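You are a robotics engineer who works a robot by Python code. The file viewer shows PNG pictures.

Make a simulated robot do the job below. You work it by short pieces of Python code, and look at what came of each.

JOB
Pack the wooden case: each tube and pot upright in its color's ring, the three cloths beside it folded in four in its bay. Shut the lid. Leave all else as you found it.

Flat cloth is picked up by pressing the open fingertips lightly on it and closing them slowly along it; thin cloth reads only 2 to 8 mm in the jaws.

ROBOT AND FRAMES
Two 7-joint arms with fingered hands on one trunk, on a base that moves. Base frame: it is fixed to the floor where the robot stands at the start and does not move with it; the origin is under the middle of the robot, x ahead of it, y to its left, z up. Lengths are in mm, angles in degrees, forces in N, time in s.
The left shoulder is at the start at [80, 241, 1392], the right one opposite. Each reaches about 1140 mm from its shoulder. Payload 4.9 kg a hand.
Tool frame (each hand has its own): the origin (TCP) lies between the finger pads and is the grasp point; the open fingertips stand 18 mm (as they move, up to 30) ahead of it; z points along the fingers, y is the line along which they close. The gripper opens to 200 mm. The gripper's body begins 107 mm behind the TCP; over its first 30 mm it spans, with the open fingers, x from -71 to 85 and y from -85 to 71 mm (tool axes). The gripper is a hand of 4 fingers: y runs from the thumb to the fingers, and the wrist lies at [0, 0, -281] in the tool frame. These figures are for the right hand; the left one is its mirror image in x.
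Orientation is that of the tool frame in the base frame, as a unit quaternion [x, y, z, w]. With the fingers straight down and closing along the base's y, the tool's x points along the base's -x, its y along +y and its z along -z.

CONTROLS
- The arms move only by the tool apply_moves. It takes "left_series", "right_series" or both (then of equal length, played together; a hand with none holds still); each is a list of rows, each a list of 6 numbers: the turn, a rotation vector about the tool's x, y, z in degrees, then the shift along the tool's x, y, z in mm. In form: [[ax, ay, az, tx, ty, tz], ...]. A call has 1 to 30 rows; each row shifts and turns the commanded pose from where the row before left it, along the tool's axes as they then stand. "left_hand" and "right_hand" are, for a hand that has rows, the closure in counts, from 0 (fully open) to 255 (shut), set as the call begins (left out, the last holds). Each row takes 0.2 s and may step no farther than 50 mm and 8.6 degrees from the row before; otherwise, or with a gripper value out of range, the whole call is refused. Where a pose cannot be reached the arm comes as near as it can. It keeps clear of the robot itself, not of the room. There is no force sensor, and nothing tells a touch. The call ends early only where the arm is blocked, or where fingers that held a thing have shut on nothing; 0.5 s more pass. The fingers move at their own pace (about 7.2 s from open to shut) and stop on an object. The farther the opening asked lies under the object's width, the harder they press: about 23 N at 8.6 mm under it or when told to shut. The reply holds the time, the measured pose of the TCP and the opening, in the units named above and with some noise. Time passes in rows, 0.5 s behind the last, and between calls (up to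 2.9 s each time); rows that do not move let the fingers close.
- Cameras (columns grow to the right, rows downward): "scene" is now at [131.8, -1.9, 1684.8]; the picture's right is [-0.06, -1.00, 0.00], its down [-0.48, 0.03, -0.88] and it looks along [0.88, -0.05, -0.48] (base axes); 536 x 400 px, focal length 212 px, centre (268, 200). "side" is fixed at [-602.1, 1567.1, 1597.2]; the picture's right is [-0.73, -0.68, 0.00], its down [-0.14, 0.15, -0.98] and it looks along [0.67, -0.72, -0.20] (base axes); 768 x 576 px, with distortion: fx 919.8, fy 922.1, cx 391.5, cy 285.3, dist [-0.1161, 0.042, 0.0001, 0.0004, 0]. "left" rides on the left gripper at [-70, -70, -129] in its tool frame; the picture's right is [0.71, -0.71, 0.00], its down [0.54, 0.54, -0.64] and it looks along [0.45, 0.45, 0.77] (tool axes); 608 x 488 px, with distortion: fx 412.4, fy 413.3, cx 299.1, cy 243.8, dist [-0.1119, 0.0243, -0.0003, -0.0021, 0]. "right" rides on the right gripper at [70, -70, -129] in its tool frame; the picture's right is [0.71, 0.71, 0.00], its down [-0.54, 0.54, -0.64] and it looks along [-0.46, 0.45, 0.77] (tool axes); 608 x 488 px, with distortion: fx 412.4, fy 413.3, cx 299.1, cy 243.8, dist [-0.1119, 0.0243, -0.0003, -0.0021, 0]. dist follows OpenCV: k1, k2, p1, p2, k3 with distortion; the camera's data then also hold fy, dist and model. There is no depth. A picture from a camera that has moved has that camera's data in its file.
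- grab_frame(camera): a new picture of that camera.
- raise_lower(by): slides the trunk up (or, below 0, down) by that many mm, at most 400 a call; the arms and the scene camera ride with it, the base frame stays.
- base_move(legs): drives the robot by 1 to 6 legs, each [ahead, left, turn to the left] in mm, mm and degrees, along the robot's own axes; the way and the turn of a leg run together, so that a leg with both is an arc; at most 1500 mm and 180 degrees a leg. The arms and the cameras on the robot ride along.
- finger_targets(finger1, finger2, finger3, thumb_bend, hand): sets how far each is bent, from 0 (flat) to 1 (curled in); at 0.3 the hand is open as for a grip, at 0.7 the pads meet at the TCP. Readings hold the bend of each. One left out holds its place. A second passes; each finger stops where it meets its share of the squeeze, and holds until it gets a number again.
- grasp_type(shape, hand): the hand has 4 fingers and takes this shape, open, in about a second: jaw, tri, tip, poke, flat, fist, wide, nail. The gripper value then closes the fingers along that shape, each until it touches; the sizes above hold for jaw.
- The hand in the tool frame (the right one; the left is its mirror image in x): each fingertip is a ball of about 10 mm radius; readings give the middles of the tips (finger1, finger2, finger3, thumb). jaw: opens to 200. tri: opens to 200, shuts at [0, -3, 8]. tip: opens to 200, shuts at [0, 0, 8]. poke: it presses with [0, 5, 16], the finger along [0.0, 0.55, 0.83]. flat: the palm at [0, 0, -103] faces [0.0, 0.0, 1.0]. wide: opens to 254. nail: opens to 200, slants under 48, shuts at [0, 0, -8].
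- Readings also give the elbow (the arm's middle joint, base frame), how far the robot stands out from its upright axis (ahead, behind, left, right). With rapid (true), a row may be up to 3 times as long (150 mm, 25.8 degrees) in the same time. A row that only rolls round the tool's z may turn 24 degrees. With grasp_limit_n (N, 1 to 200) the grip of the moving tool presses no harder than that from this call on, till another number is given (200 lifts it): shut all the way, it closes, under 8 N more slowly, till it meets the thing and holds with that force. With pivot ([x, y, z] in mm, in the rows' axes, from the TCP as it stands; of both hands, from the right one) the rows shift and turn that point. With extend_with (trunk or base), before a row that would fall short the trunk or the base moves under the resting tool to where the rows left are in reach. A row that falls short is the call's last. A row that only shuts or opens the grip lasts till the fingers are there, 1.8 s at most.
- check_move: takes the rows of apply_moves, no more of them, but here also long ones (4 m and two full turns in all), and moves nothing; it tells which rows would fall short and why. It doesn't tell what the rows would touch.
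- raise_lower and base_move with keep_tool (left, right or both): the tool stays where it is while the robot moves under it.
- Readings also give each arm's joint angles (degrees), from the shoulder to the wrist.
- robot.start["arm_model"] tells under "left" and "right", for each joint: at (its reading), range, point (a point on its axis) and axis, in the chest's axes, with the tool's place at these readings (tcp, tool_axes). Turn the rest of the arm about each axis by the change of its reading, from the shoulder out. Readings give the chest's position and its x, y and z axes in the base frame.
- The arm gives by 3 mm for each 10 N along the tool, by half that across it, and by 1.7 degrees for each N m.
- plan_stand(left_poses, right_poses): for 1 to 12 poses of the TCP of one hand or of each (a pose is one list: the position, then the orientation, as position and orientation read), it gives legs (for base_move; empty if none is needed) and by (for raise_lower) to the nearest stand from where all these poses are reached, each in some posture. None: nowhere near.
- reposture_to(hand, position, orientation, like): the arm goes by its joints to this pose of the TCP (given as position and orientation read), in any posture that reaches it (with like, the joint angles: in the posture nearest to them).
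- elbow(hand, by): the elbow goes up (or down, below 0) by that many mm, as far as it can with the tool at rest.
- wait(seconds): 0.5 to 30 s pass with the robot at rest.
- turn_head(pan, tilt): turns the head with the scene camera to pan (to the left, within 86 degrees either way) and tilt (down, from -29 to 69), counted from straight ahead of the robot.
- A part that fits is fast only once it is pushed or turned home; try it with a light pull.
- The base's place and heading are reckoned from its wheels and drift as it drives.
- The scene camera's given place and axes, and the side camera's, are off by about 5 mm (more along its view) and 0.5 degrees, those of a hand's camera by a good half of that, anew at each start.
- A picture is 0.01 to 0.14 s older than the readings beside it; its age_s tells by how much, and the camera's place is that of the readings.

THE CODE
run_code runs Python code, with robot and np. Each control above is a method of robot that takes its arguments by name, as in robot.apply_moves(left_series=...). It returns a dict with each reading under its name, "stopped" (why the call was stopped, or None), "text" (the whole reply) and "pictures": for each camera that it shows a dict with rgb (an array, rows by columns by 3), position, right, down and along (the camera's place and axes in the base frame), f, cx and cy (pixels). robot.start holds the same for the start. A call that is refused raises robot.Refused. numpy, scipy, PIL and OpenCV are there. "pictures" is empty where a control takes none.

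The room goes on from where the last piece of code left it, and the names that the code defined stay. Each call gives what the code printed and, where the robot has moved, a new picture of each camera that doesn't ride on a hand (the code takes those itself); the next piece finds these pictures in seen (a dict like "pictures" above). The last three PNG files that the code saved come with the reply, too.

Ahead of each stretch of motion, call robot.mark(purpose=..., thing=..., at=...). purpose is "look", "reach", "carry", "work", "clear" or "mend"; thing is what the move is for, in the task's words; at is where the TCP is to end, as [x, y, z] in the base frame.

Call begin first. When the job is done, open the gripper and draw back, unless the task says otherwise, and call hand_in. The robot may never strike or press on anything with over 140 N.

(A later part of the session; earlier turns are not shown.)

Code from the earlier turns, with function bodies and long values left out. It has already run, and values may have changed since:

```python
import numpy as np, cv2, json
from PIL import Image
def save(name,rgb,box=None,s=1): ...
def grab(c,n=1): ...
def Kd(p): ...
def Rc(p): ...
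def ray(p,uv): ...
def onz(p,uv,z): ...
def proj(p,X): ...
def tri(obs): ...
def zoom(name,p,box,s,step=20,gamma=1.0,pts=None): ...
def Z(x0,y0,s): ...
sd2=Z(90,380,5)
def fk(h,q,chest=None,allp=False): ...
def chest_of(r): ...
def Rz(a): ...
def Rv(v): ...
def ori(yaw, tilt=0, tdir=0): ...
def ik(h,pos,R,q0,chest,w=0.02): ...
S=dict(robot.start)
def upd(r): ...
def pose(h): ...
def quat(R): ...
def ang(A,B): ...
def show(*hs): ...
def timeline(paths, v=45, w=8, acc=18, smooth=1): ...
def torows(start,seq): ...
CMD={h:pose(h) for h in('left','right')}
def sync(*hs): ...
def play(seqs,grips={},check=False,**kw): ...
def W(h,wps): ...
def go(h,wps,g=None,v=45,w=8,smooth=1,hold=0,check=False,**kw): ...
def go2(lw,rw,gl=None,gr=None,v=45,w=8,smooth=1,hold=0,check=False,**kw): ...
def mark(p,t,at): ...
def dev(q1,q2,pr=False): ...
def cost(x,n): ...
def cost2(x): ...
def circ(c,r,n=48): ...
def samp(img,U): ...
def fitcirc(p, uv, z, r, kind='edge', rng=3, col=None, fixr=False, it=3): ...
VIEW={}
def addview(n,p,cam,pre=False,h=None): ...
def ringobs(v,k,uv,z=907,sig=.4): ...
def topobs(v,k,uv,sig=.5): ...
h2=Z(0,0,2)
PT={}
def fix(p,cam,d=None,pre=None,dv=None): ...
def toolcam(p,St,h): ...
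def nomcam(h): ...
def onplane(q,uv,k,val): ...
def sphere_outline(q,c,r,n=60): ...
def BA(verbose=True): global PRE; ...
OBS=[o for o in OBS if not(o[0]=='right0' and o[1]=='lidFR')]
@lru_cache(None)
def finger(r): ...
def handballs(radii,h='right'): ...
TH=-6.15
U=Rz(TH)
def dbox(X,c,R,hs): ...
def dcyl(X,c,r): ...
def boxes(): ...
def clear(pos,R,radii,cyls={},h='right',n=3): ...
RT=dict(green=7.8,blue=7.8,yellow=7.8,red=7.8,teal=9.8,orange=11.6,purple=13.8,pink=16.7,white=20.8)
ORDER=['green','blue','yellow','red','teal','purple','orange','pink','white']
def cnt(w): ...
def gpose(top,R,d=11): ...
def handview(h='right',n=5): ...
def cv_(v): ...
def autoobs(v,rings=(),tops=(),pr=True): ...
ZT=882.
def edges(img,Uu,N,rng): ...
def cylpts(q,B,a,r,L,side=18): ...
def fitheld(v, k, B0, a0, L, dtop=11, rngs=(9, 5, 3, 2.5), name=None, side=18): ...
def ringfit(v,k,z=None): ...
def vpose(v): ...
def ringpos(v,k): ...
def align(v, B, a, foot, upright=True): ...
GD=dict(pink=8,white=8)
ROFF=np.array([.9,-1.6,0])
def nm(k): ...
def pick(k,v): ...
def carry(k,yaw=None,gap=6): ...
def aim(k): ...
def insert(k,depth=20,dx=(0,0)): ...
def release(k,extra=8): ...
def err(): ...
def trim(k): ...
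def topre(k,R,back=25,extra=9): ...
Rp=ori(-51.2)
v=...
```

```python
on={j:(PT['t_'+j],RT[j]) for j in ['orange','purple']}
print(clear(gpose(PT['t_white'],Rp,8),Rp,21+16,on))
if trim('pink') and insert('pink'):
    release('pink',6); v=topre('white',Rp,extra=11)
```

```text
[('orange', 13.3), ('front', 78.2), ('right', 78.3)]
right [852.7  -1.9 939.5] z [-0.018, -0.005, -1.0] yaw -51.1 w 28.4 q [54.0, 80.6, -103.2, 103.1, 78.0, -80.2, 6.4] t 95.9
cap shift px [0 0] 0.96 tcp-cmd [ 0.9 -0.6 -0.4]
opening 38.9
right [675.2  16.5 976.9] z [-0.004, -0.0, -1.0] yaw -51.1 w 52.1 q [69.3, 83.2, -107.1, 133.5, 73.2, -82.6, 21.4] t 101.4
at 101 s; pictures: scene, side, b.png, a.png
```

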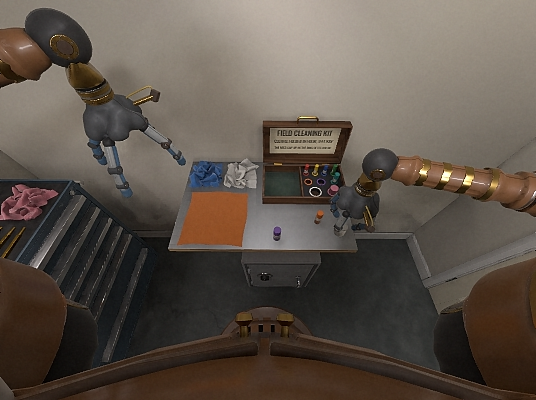

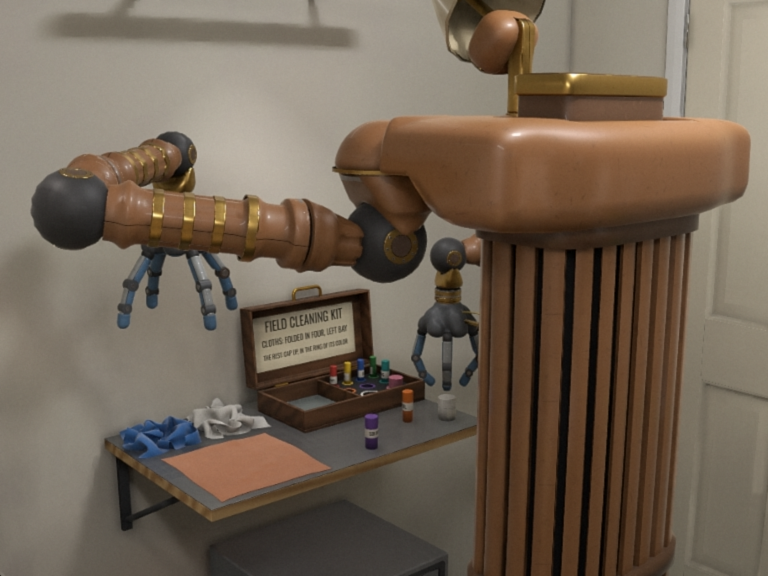

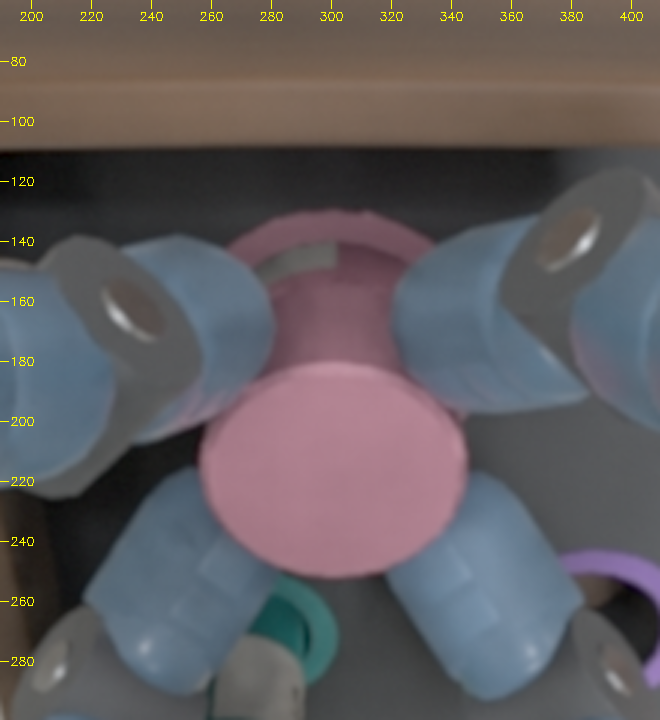

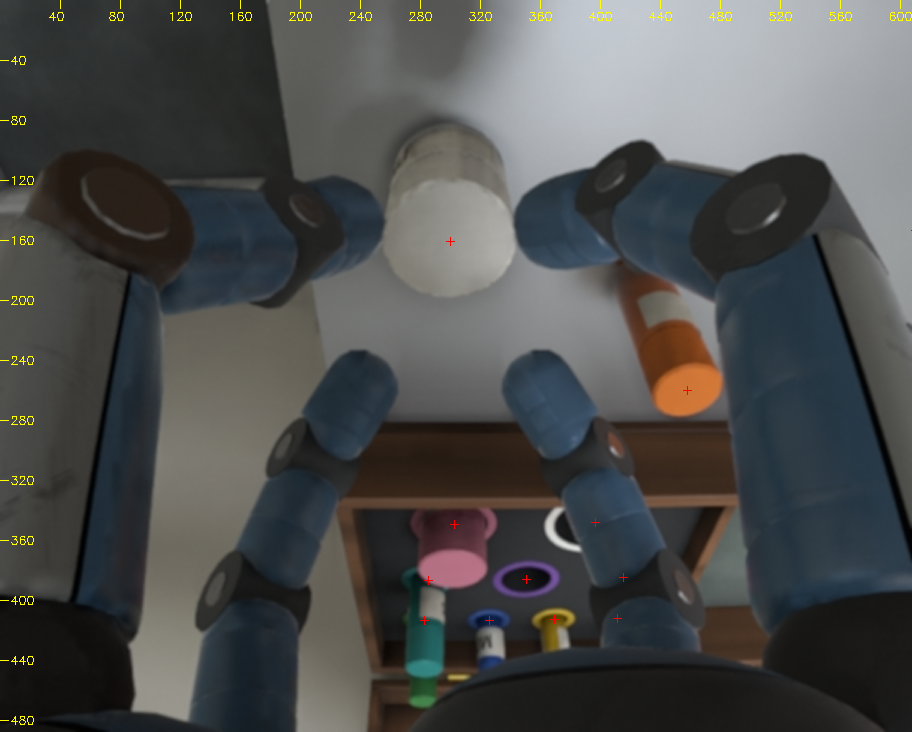

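```python
pick('white',v); carry('white')
```

```text
top [674.5  16.5 932.2] [ 0.1 -0.4  0. ] (np.float64(20.89191372532019), np.float64(0.8125))
right [674.8  16.3 931.6] z [0.002, -0.001, -1.0] yaw -51.1 w 35.9 q [69.4, 79.9, -112.0, 131.2, 67.5, -80.6, 20.8] t 104.1
held white foot [-0.3  1.3 50. ] lean [-0.2  0. ] r 21.02 rms 0.49 n 38 pri [ 0.2 -1.5 -0.   1.   0.4]
[ 0.  -0.1 57.3]
[('front', 24.8), ('div', 31.0), ('pink', 35.6)] [('front', 3.0), ('div', 11.0), ('pink', 24.6)]
right [858.4  73.3 966.6] z [-0.001, -0.002, -1.0] yaw -51.1 w 35.9 q [47.8, 81.1, -100.6, 105.8, 78.3, -82.3, 14.7] t 106.7
held white foot [-0.1  0.7 49.9] lean [-0.2  0.5] r 21.11 rms 0.4 n 39 pri [-0.  -1.3 -0.   1.   0.7]
((array([299.8, 153.7]), np.float64(27.14623031533414), np.float64(0.4375)), (array([300.1, 153.3]), np.float64(22.15407784002601), np.float64(0.3958333333333333)))
ring off [ 1.4 -1.2  0. ] foot-ring [-1.2  0.3  5.7] lean [ 0.6  0.3 57.3]
at 107 s; pictures: scene, side, a.png, b.png, c.png
```

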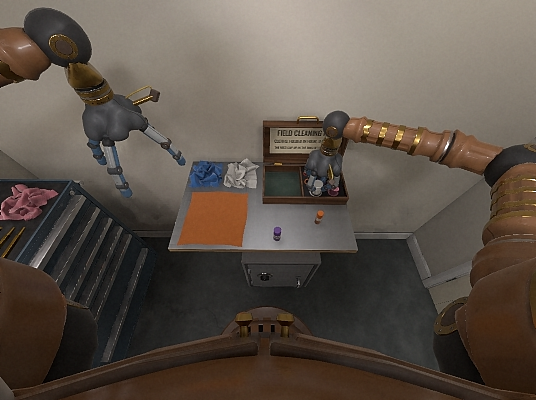

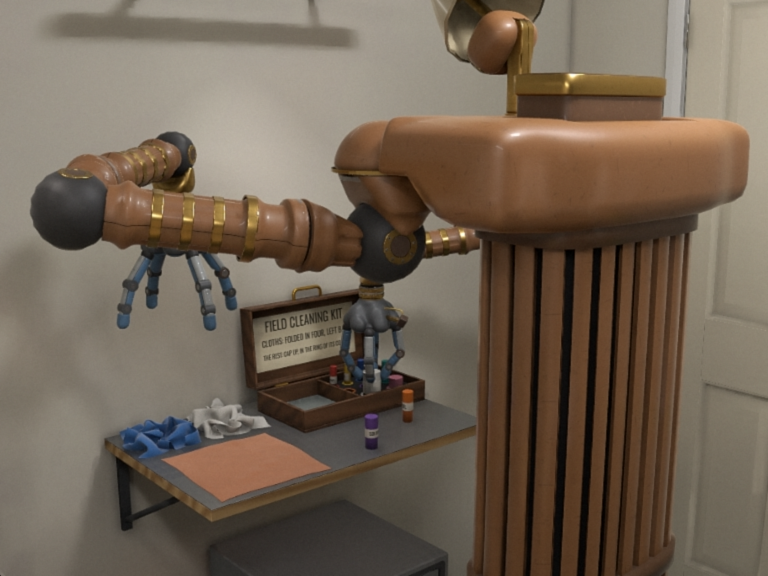

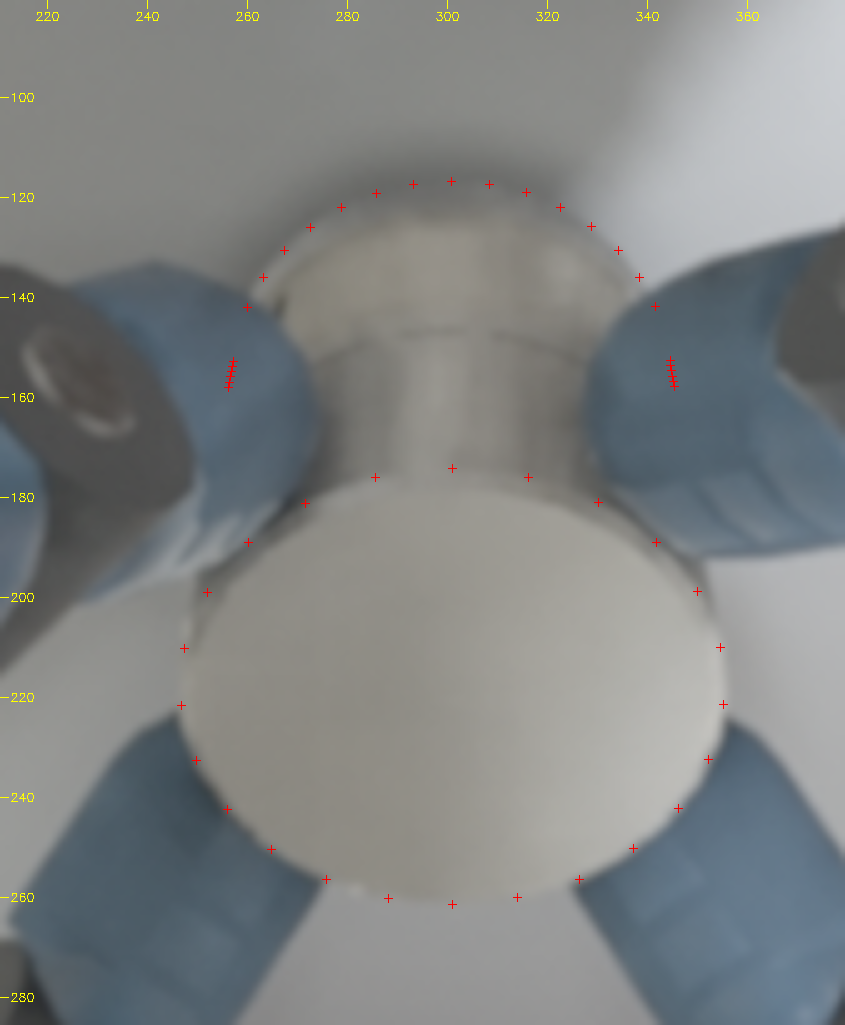

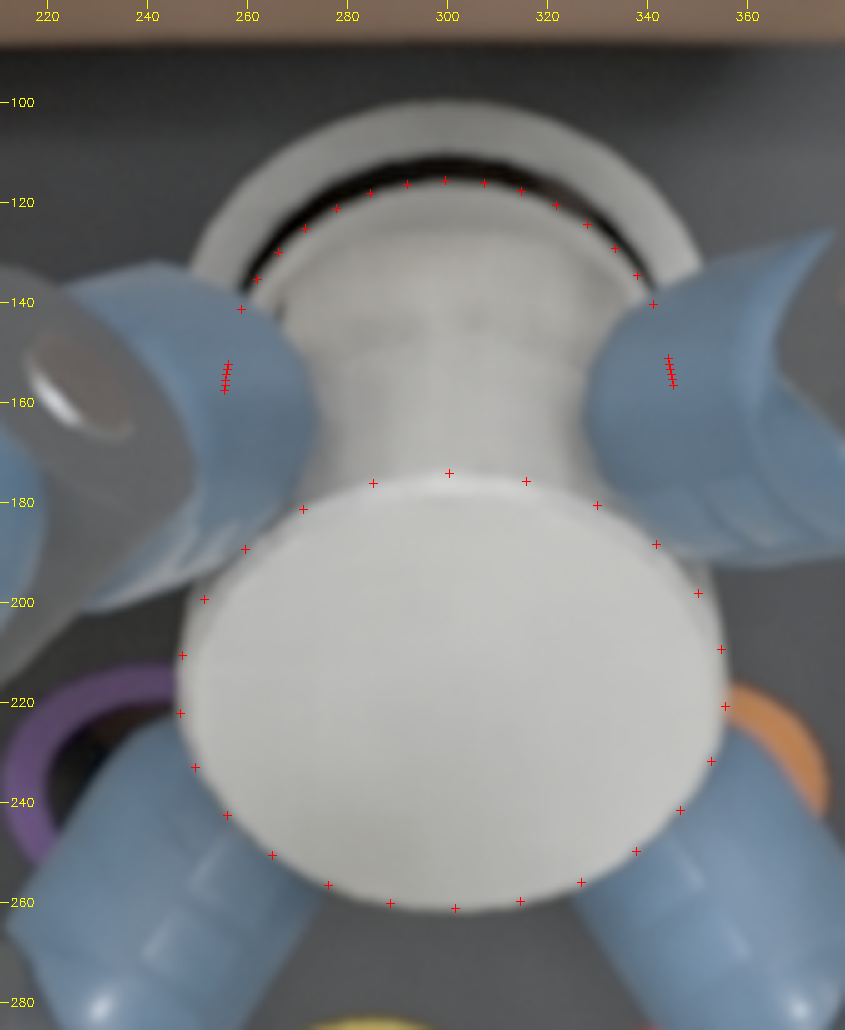

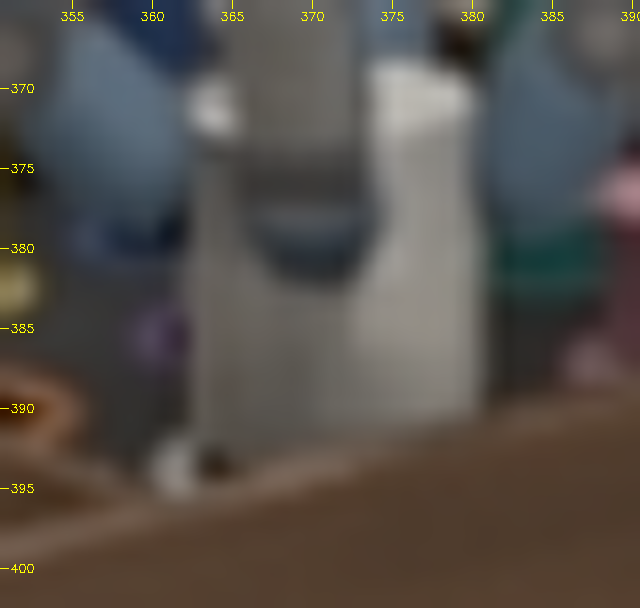

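```python
GD.update(purple=9,orange=9)
if trim('white') and insert('white',dx=(-.25,0)):
    release('white',5); v=topre('orange',ori(-54,7,-9),extra=10)
for k in('orange','purple'):
  inn={j:(np.r_[(PT['r_'+j]+ROFF)[:2],PT['t_'+j][2]+8],RT[j]) for j in ORDER if j!=k}
  for yw in(-58,-54,-51.2,-48):
    for tl in(3,6):
        R=ori(yw,tl,yw+45); print(k,yw,tl,clear(gpose(np.r_[(PT['r_'+k]+ROFF)[:2],PT['t_'+k][2]+9],R,9),R,RT[k]+13,inn))
```

```text
right [859.4  72.6 941.3] z [-0.001, -0.002, -1.0] yaw -51.1 w 35.9 q [47.5, 79.8, -102.5, 104.4, 76.6, -80.6, 14.3] t 108.4
cap shift px [0 0] 0.97 tcp-cmd [ 1.1 -0.1 -0.7]
opening 46.2
right [726.9  92.3 995.2] z [0.117, -0.022, -0.993] yaw -54.0 w 32.7 q [57.5, 82.6, -103.9, 133.0, 68.0, -84.1, 35.9] t 112.4
orange -58 3 [('yellow', 8.0), ('red', 8.8), ('white', 9.6)]
orange -58 6 [('white', 8.6), ('yellow', 9.6), ('red', 9.8)]
orange -54 3 [('yellow', 6.2), ('white', 10.2), ('red', 11.3)]
orange -54 6 [('yellow', 7.9), ('white', 9.2), ('div', 11.1)]
orange -51.2 3 [('yellow', 5.2), ('white', 10.7), ('div', 12.2)]
orange -51.2 6 [('yellow', 6.9), ('white', 9.8), ('div', 11.3)]
orange -48 3 [('yellow', 4.4), ('white', 11.4), ('div', 12.4)]
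orange -48 6 [('yellow', 6.1), ('white', 10.5), ('div', 11.5)]
purple -58 3 [('yellow', 0.2), ('blue', 9.7), ('white', 10.7)]
purple -58 6 [('yellow', 1.7), ('white', 9.7), ('blue', 10.7)]
purple -54 3 [('yellow', 2.4), ('blue', 7.0), ('white', 9.7)]
purple -54 6 [('yellow', 3.8), ('blue', 8.1), ('white', 8.7)]
purple -51.2 3 [('yellow', 4.1), ('blue', 5.1), ('white', 9.2)]
purple -51.2 6 [('yellow', 5.5), ('blue', 6.4), ('white', 8.2)]
purple -48 3 [('blue', 3.0), ('yellow', 6.2), ('white', 8.6)]
purple -48 6 [('blue', 4.4), ('yellow', 7.5), ('white', 7.6)]
at 112 s; pictures: scene, side, b.png, a.png
```

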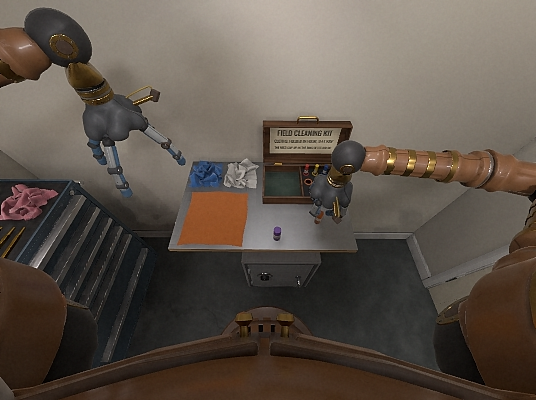

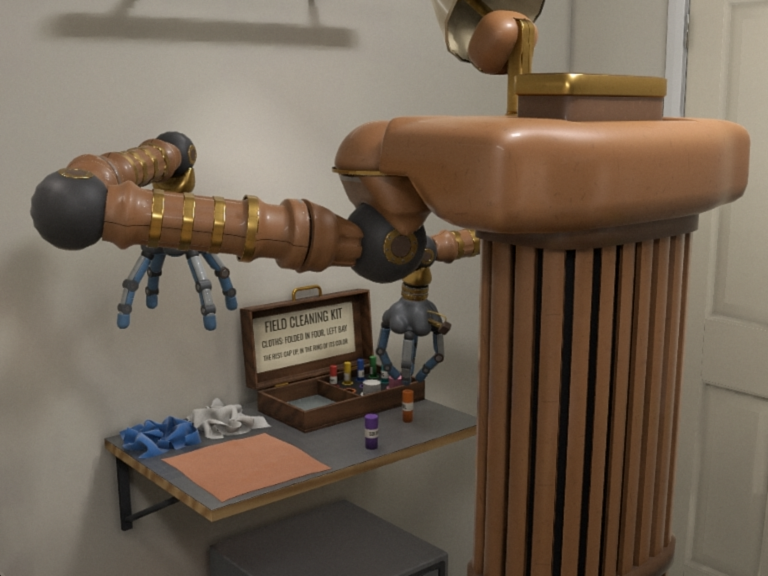

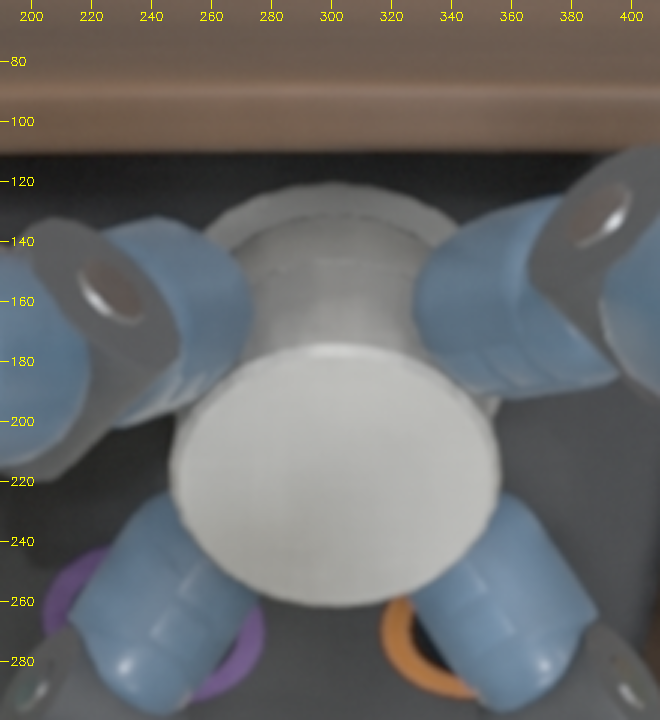

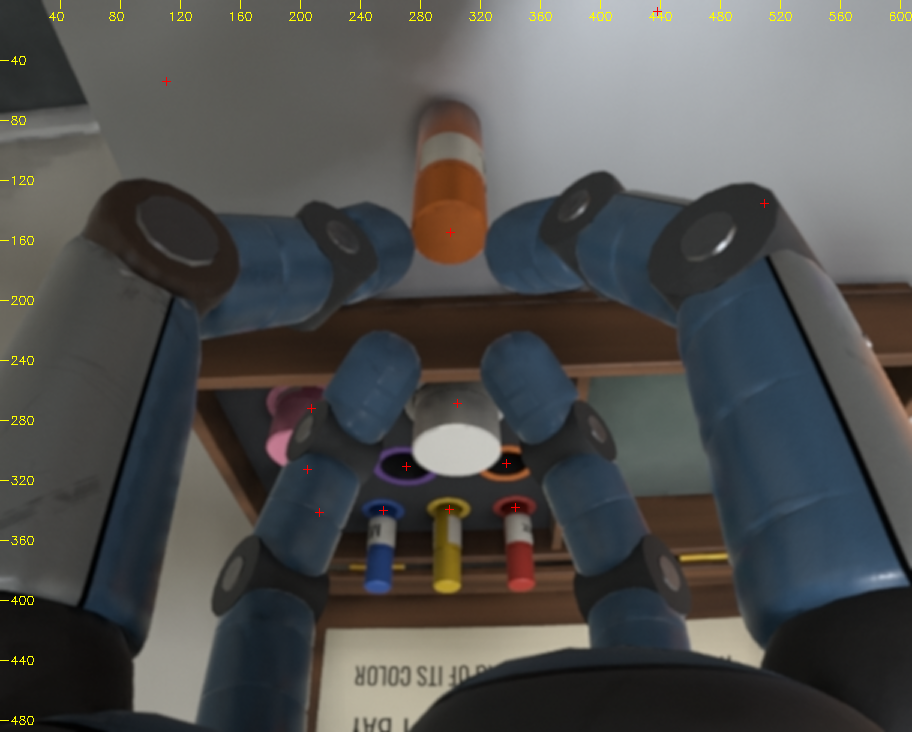

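```python
pick('orange',v); carry('orange',yaw=-2)
```

```text
top [727.6  92.  952.2] [ 0.1 -0.2  0. ] (np.float64(11.819515124831867), np.float64(0.8333333333333334))
right [726.7  91.8 951. ] z [0.117, -0.022, -0.993] yaw -53.9 w 20.2 q [57.3, 80.2, -109.0, 130.9, 63.0, -81.4, 35.7] t 115.0
held orange foot [ 3.8 -2.8 68.2] lean [-3.6  3.9] r 12.03 rms 0.45 n 51 pri [ 0.5 -1.1 -0.1  1.3  0.8]
[-1.5  0.6 57.3]
[('red', 23.8), ('yellow', 28.3), ('white', 31.8)] [('white', 7.3), ('yellow', 8.8), ('div', 11.0)]
right [916.6  92.3 985.4] z [0.093, -0.018, -0.996] yaw -56.0 w 20.0 q [42.9, 82.4, -98.5, 100.9, 75.7, -80.6, 20.0] t 117.9
held orange foot [ 4.  -3.1 68.2] lean [-3.8  4.3] r 12.08 rms 0.43 n 51 pri [-0.1 -1.4 -0.1  1.   0.9]
((array([301.1, 123.1]), np.float64(17.621745569131605), np.float64(0.7291666666666667)), (array([301. , 123.4]), np.float64(12.925738881967735), np.float64(0.6041666666666667)))
ring off [ 1.  -1.2  0. ] foot-ring [ 0.1 -0.5  6. ] lean [ 0.4  0.2 57.3]
at 118 s; pictures: scene, side, a.png, b.png, c.png
```

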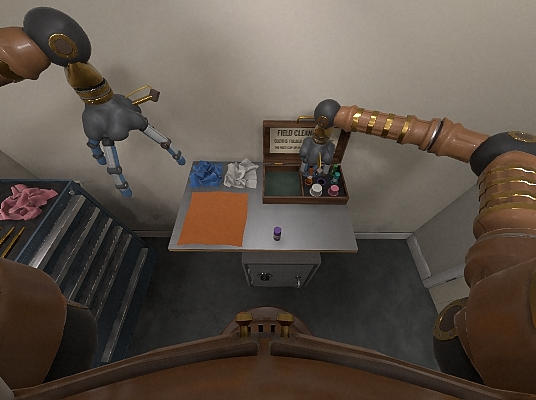

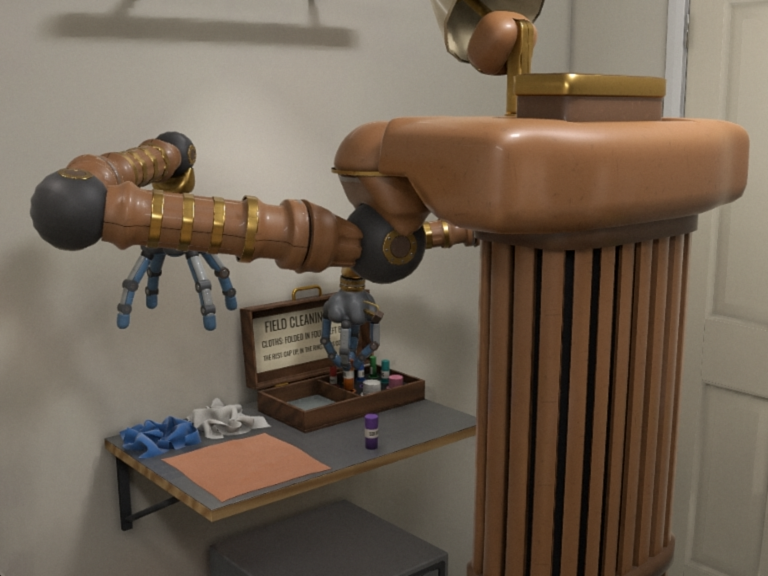

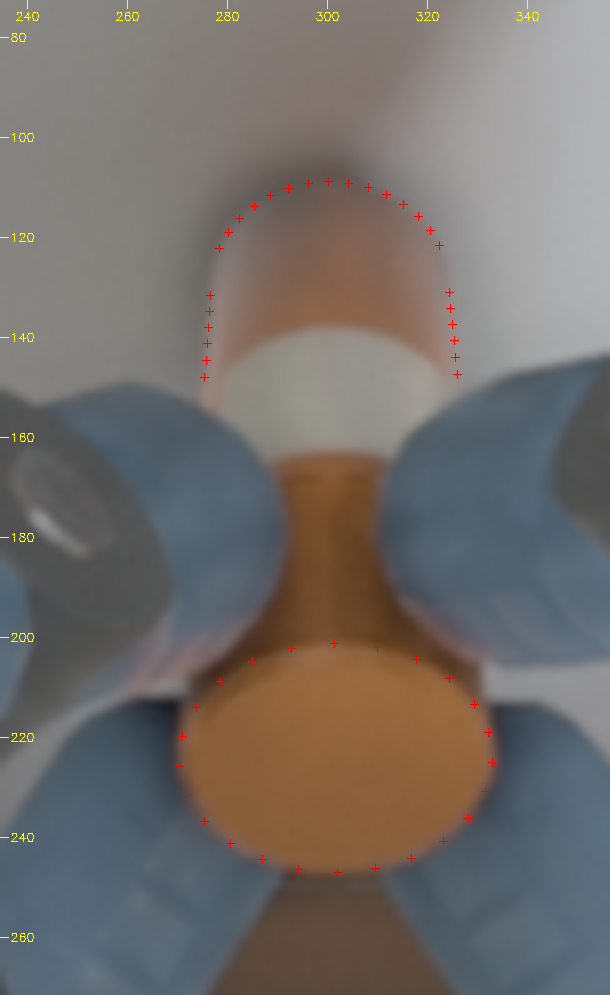

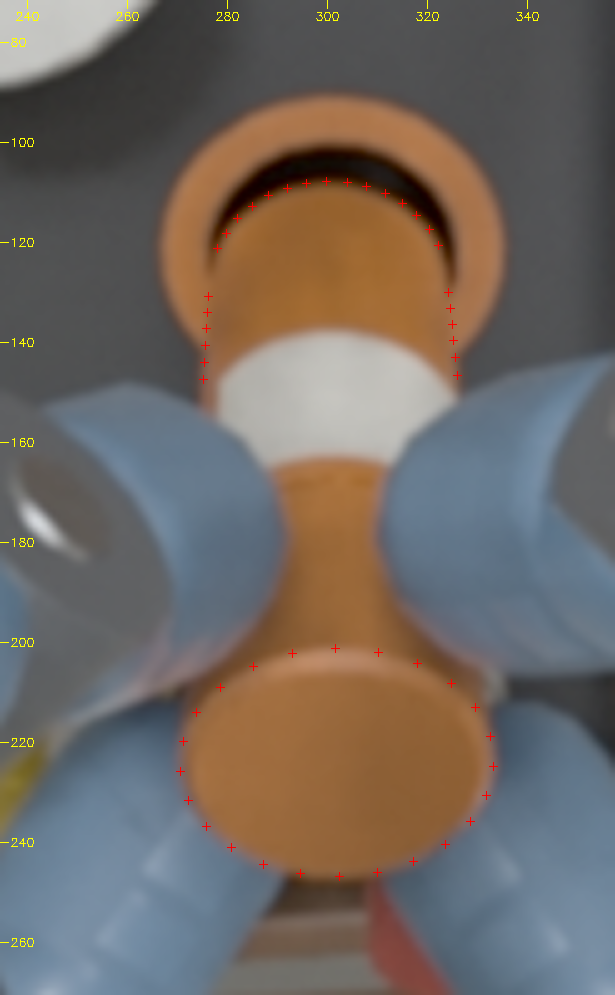

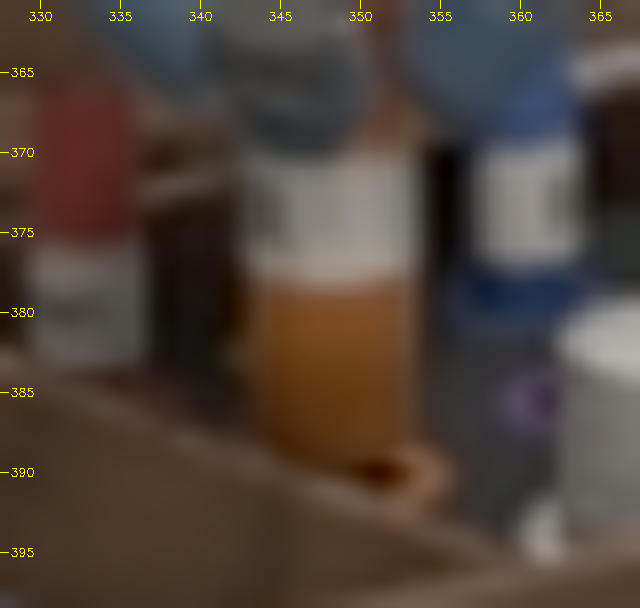

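```python
if trim('orange') and insert('orange'):
    release('orange',6); v=topre('purple',ori(-50.5,7,-5.5),extra=10); vpur=v
    pick('purple',v); carry('purple')
```

```text
right [916.5  92.8 959.3] z [0.093, -0.018, -0.996] yaw -56.0 w 20.2 q [42.7, 80.4, -100.0, 99.9, 73.6, -79.4, 19.8] t 119.8
cap shift px [ 0 -1] 0.95 tcp-cmd [ 0.9 -0.1 -0.7]
opening 28.4
right [673.2 265.2 993.2] z [0.119, -0.014, -0.993] yaw -50.3 w 37.0 q [33.4, 79.2, -103.4, 135.3, 66.0, -90.2, 58.0] t 124.3
top [673.2 265.3 950.5] [-0.2  0.1  0. ] (np.float64(13.759584157019853), np.float64(0.5625))
right [672.3 265.7 948.9] z [0.12, -0.012, -0.993] yaw -50.2 w 23.0 q [33.5, 76.7, -108.7, 133.1, 60.6, -87.5, 57.4] t 126.9
held purple foot [ 3.3 -2.9 66.6] lean [-3.6  4. ] r 14.07 rms 0.55 n 51 pri [ 0.4 -1.7 -0.1  1.1  0.4]
[-1.5  0.5 57.3]
[('blue', 22.8), ('yellow', 23.5), ('teal', 26.8)] [('yellow', 6.9), ('white', 7.0), ('blue', 7.6)]
right [909.8  34.6 984.1] z [0.099, -0.005, -0.995] yaw -50.4 w 23.2 q [49.2, 82.2, -98.5, 101.7, 75.9, -79.6, 8.8] t 130.5
held purple foot [ 4.1 -3.4 66.3] lean [-4.2  4.7] r 13.97 rms 0.52 n 51 pri [ 0.3 -1.9 -0.2  1.4  0.1]
((array([300.8, 125.7]), np.float64(19.5994145814276), np.float64(0.7291666666666666)), (array([300.8, 125.8]), np.float64(15.004424424351239), np.float64(0.6041666666666666)))
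ring off [ 0.8 -1.2  0. ] foot-ring [-0.6 -0.4  6.6] lean [ 0.6 -0.  57.3]
at 130 s; pictures: scene, side, a.png, b.png, c.png
```

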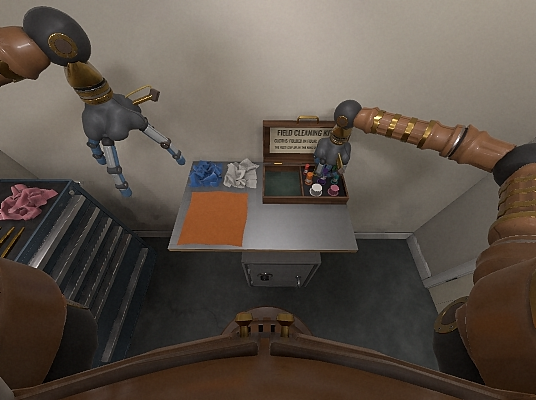

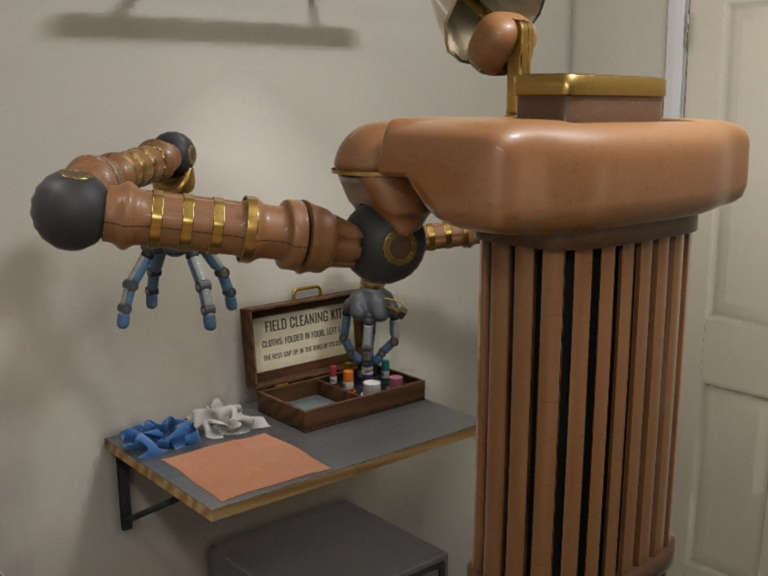

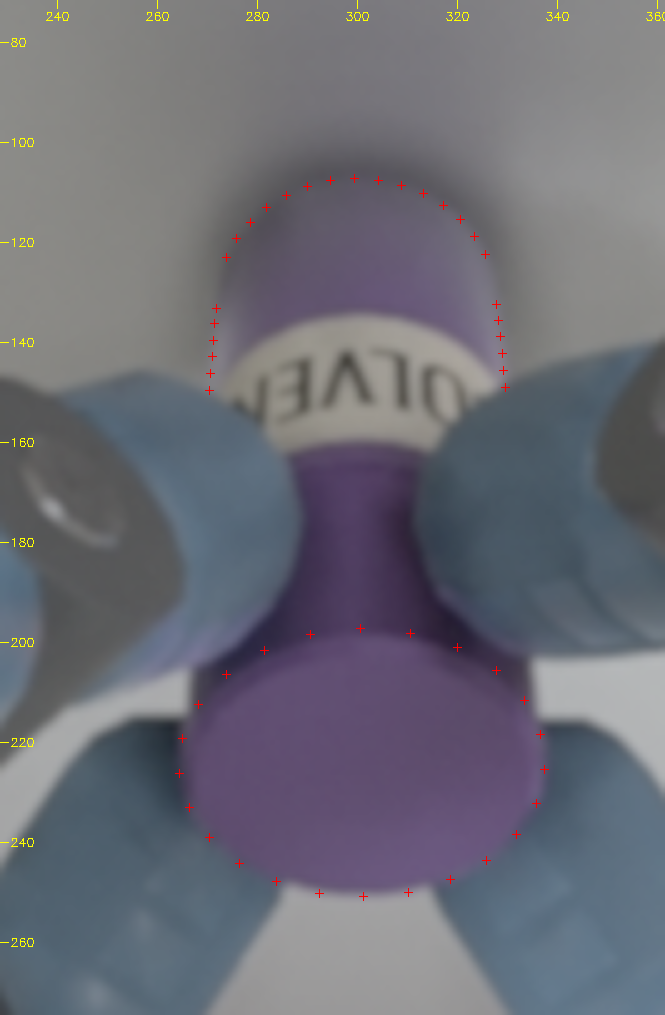

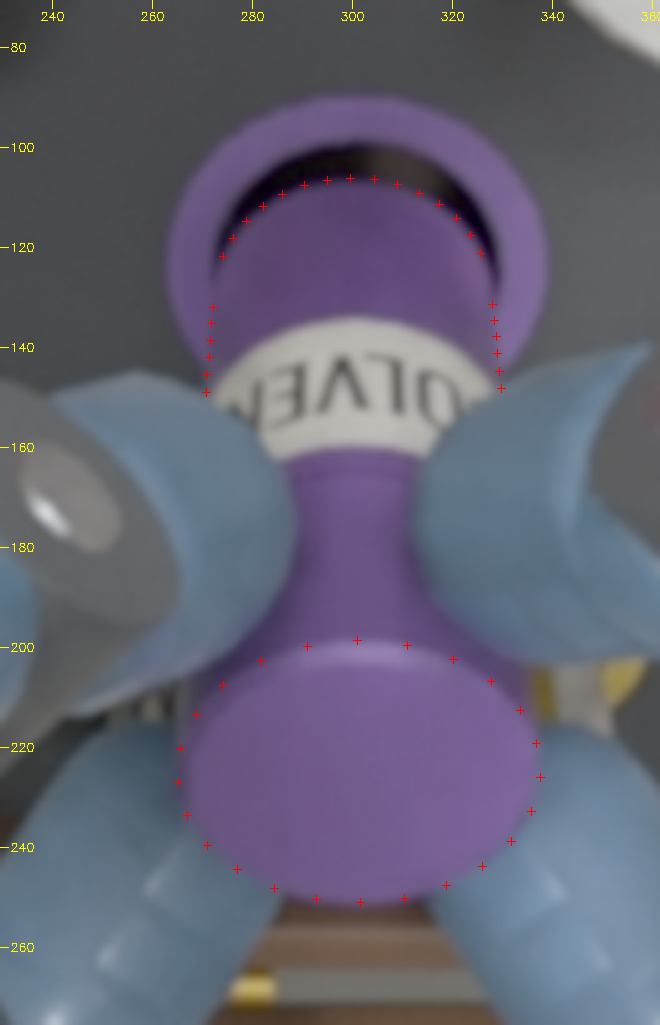

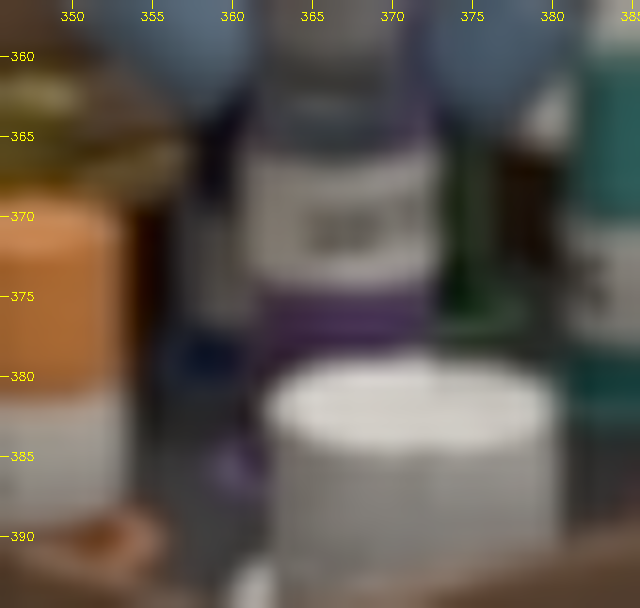

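```python
ok=trim('purple') and insert('purple')
O=np.r_[PT['tFL'][:2],ZT]
def uv2(u,v,h=0): return O+U@[u,v,h]
def touv(X): return (np.array(X)-O)@U
for k in('o1','o2','o3','o4','cFL','cFR','cBL','tBL','tFR'): print(k,touv(PT[k]))
if ok:
    release('purple',5)
    c0,R_=CMD['right']; l0,RL0=CMD['left']
    RL=ori(TH-180); RRt=ori(TH)
    tr=uv2(215,-255,125); tl=uv2(220,-62,125)
    go('right',[c0+[0,0,16],c0+[-3,0,40],c0+U@[-25,0,72]],v=[12,22,35],smooth=0)
    mark('reach','orange cloth',tr)
    c1=CMD['right'][0]
    go2([(uv2(170,-20,240),ori(TH-90)),(tl,RL)],[(uv2(200,-420,150),ori(-28)),(tr,RRt)],gl=cnt(34),v=45,w=8.3,hold=1); show()
    vl=handview('left'); vr=handview('right')
    zoom('a.png',cv_(vl),(0,0,608,488),2,40,1.3); zoom('c.png',cv_(vr),(0,0,608,488),2,40)
```

```text
right [910.6  34.8 957.6] z [0.099, -0.005, -0.995] yaw -50.4 w 23.2 q [48.8, 80.4, -100.5, 100.3, 74.0, -77.8, 8.6] t 132.2
cap shift px [0 0] 0.85 tcp-cmd [ 0.9 -0.1 -0.6]
o1 [ 255.9 -283.3    0.8]
o2 [   9.6 -277.1   -0.5]
o3 [263.4 -35.7   0.2]
o4 [ 14.7 -31.1  -2.5]
cFL [ 203.7 -354.1   47.8]
cFR [ 204.1 -709.1   47.7]
cBL [ 389.2 -351.5   47.7]
tBL [456.8   1.5  -3.4]
tFR [   0.6 -716.2   -3.3]
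opening 32.4
left [ 882.5  592.5 1007.8] z [-0.0, -0.002, -1.0] yaw 173.7 w 33.8 q [60.8, 83.4, -97.8, 112.1, 80.8, -85.1, -38.1] t 141.0
right [ 858.1  402.5 1006.6] z [0.0, 0.0, -1.0] yaw -6.3 w 32.4 q [11.2, 83.4, -95.8, 93.8, 82.8, -84.5, -6.4] t 141.0
at 141 s; pictures: scene, side, b.png, a.png, c.png
```

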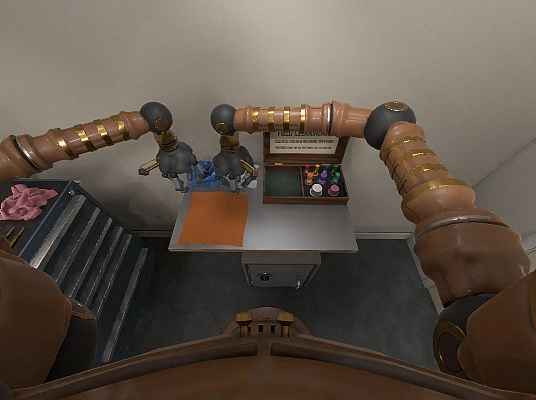

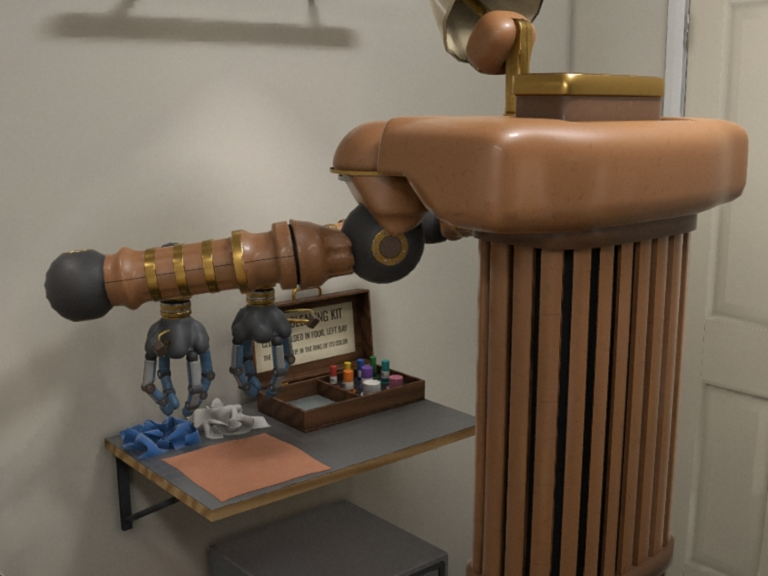

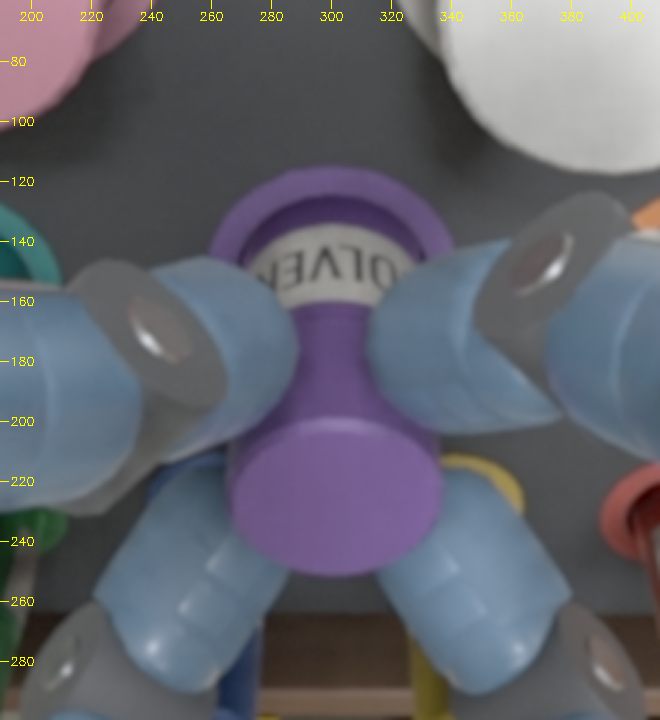

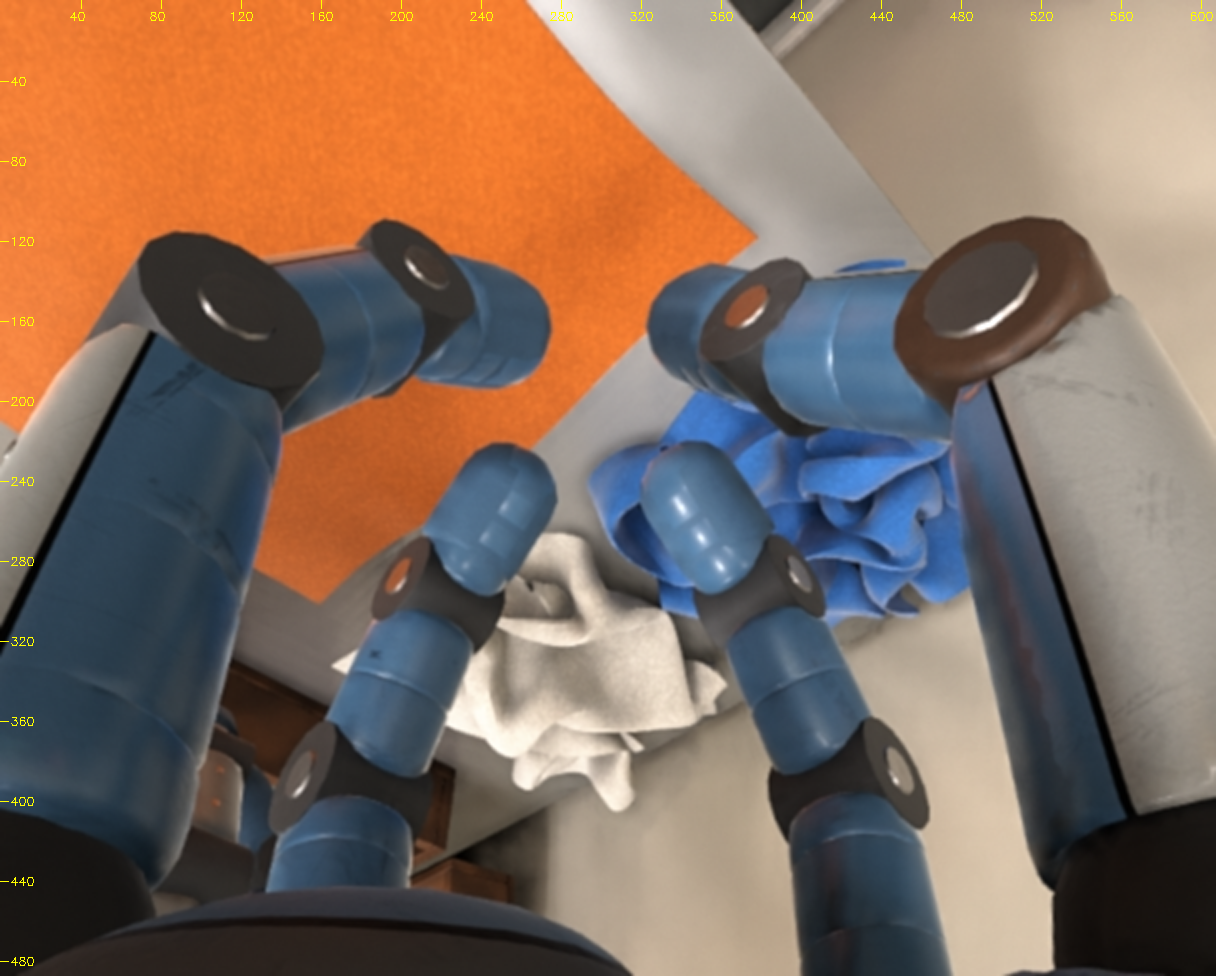

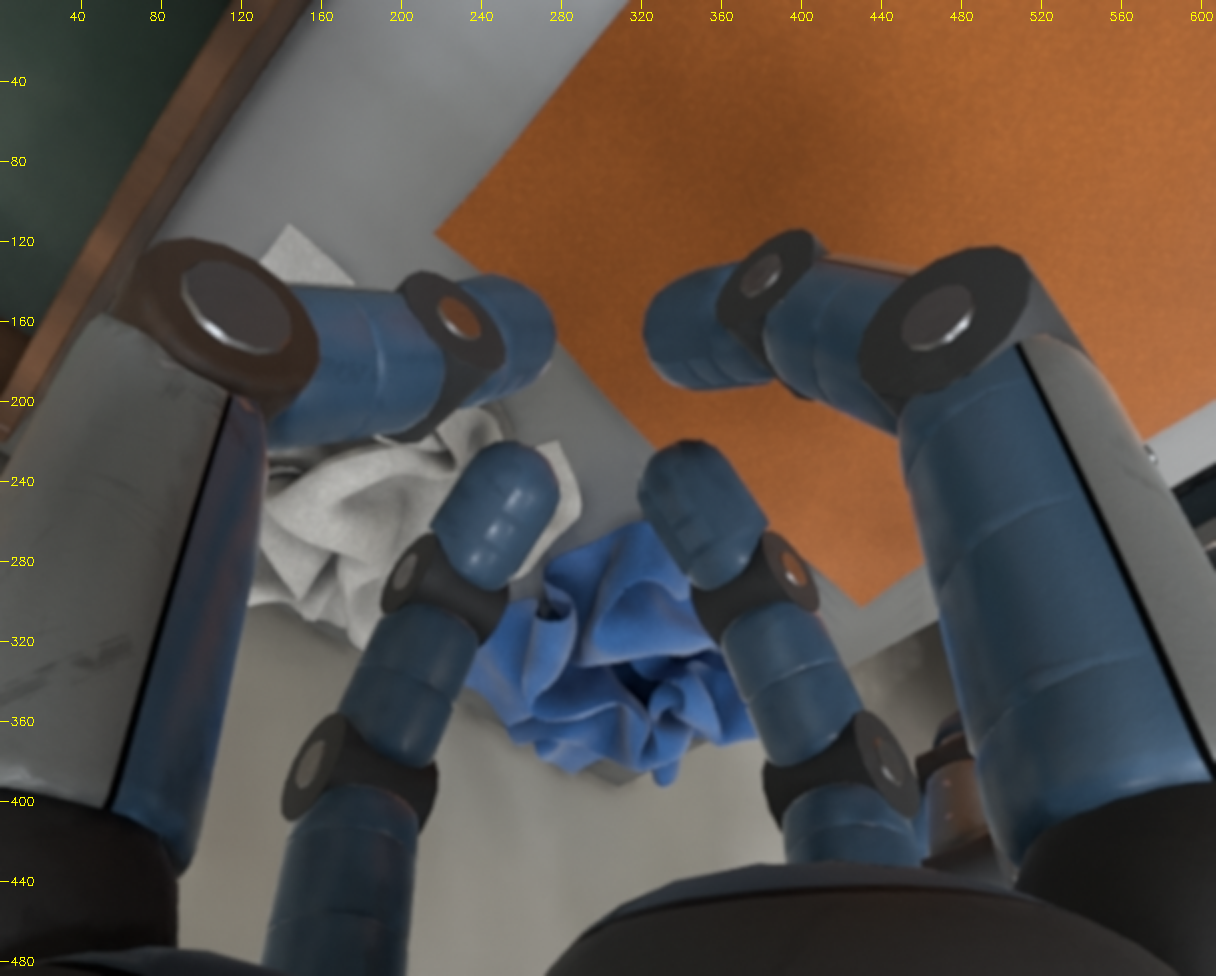

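```python
OBS+=[(vl,'o3',h2(758,238),.7),(vl,'o1',h2(319,604),.7),(vr,'o1',h2(434,233),.7),(vr,'o3',h2(861,606),.7),(vr,'wc1',h2(290,224),.7),(vl,'wc1',h2(332,666),1),('side0','wc1',sd2(906,232),.7)]
VIEW['ltool']=dict(p=toolcam(VIEW[vl]['p'],S,'left'),cam='left',pre=False)
tl_=np.array(S['left_fingertips']); qq=VIEW['ltool']['p']; print(tl_,proj(qq,tl_)*2)
qr=toolcam(cv_(vr),S,'right'); tr_=np.array(S['right_fingertips']); print(tr_,proj(qr,tr_)*2)
im=cv2.resize(VIEW[vl]['p']['rgb'].astype(np.uint8)[100:340,170:430],None,fx=5,fy=5,interpolation=cv2.INTER_CUBIC)
for t in tl_:
    for u in sphere_outline(qq,t,10): cv2.circle(im,(int((u[0]-170+.5)*5),int((u[1]-100+.5)*5)),1,(255,0,0),-1)
Image.fromarray(im).save('a.png')
mark('reach','orange cloth',CMD['right'][0])
r=upd(robot.finger_targets(finger1=0.0,finger3=1.0,hand='right')); print(r['text'])
zoom('b.png',grab('side',6),(120,280,330,450),5,20,.8)
zoom('c.png',grab('right',3),(0,0,608,488),1.5,40)
```

```text
[[-25.8  -0.4   7.9]
 [  0.1  26.6   7.5]
 [ 26.3  -0.1   8.4]
 [  0.6 -27.3   8.1]] [[504.4 348.4]
 [513.1 498.5]
 [683.6 494.8]
 [701.9 346.5]]
[[ 25.6   0.2   8.3]
 [  0.3  25.2   8.3]
 [-25.9   0.1   8.1]
 [  0.1 -26.    9. ]] [[695.5 335.9]
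 [682.4 481.7]
 [513.5 485.3]
 [500.5 331.8]]
clock: 142.2
left_position: [882.5, 592.7, 1007.7]
left_orientation: [0.999, -0.054, -0.001, 0.001]
left_grip_width: 33.8
left_shape: jaw
left_bend: [0.63, 0.63, 0.63, 0.63]
left_fingertips: [[-25.8, -0.4, 7.9], [0.1, 26.6, 7.5], [26.3, -0.1, 8.4], [0.6, -27.3, 8.1]]
left_joint angles: [60.8, 83.4, -97.8, 112.1, 80.8, -85.1, -38.1]
left_elbow: [625.0, 919.0, 1333.0]
right_position: [858.1, 402.4, 1006.6]
right_orientation: [0.055, 0.998, 0.0, 0.0]
right_grip_width: 37.0
right_shape: fingers
right_bend: [0.55, 0.64, 0.73, 0.63]
right_fingertips: [[45.0, 0.1, 13.6], [0.3, 25.2, 8.3], [-8.8, 0.0, -2.8], [0.1, -26.0, 9.0]]
right_joint angles: [11.2, 83.4, -95.8, 93.8, 82.8, -84.5, -6.4]
right_elbow: [721.0, 9.0, 1334.0]
trunk travel left (down, up): [-407.0, 433.0]
robot x, y, heading: [231.5, 346.7, -6.1]
stands out: [700.0, 300.0, 690.0, 350.0]
chest position: [237.7, 350.5, 1389.3]
chest axes: [[0.9945, -0.1043, -0.005], [0.1043, 0.9945, -0.0019], [0.0051, 0.0013, 1.0]]
head pan, tilt: [0.0, 55.1]
at 142 s; pictures: scene, side, a.png, b.png, c.png
```

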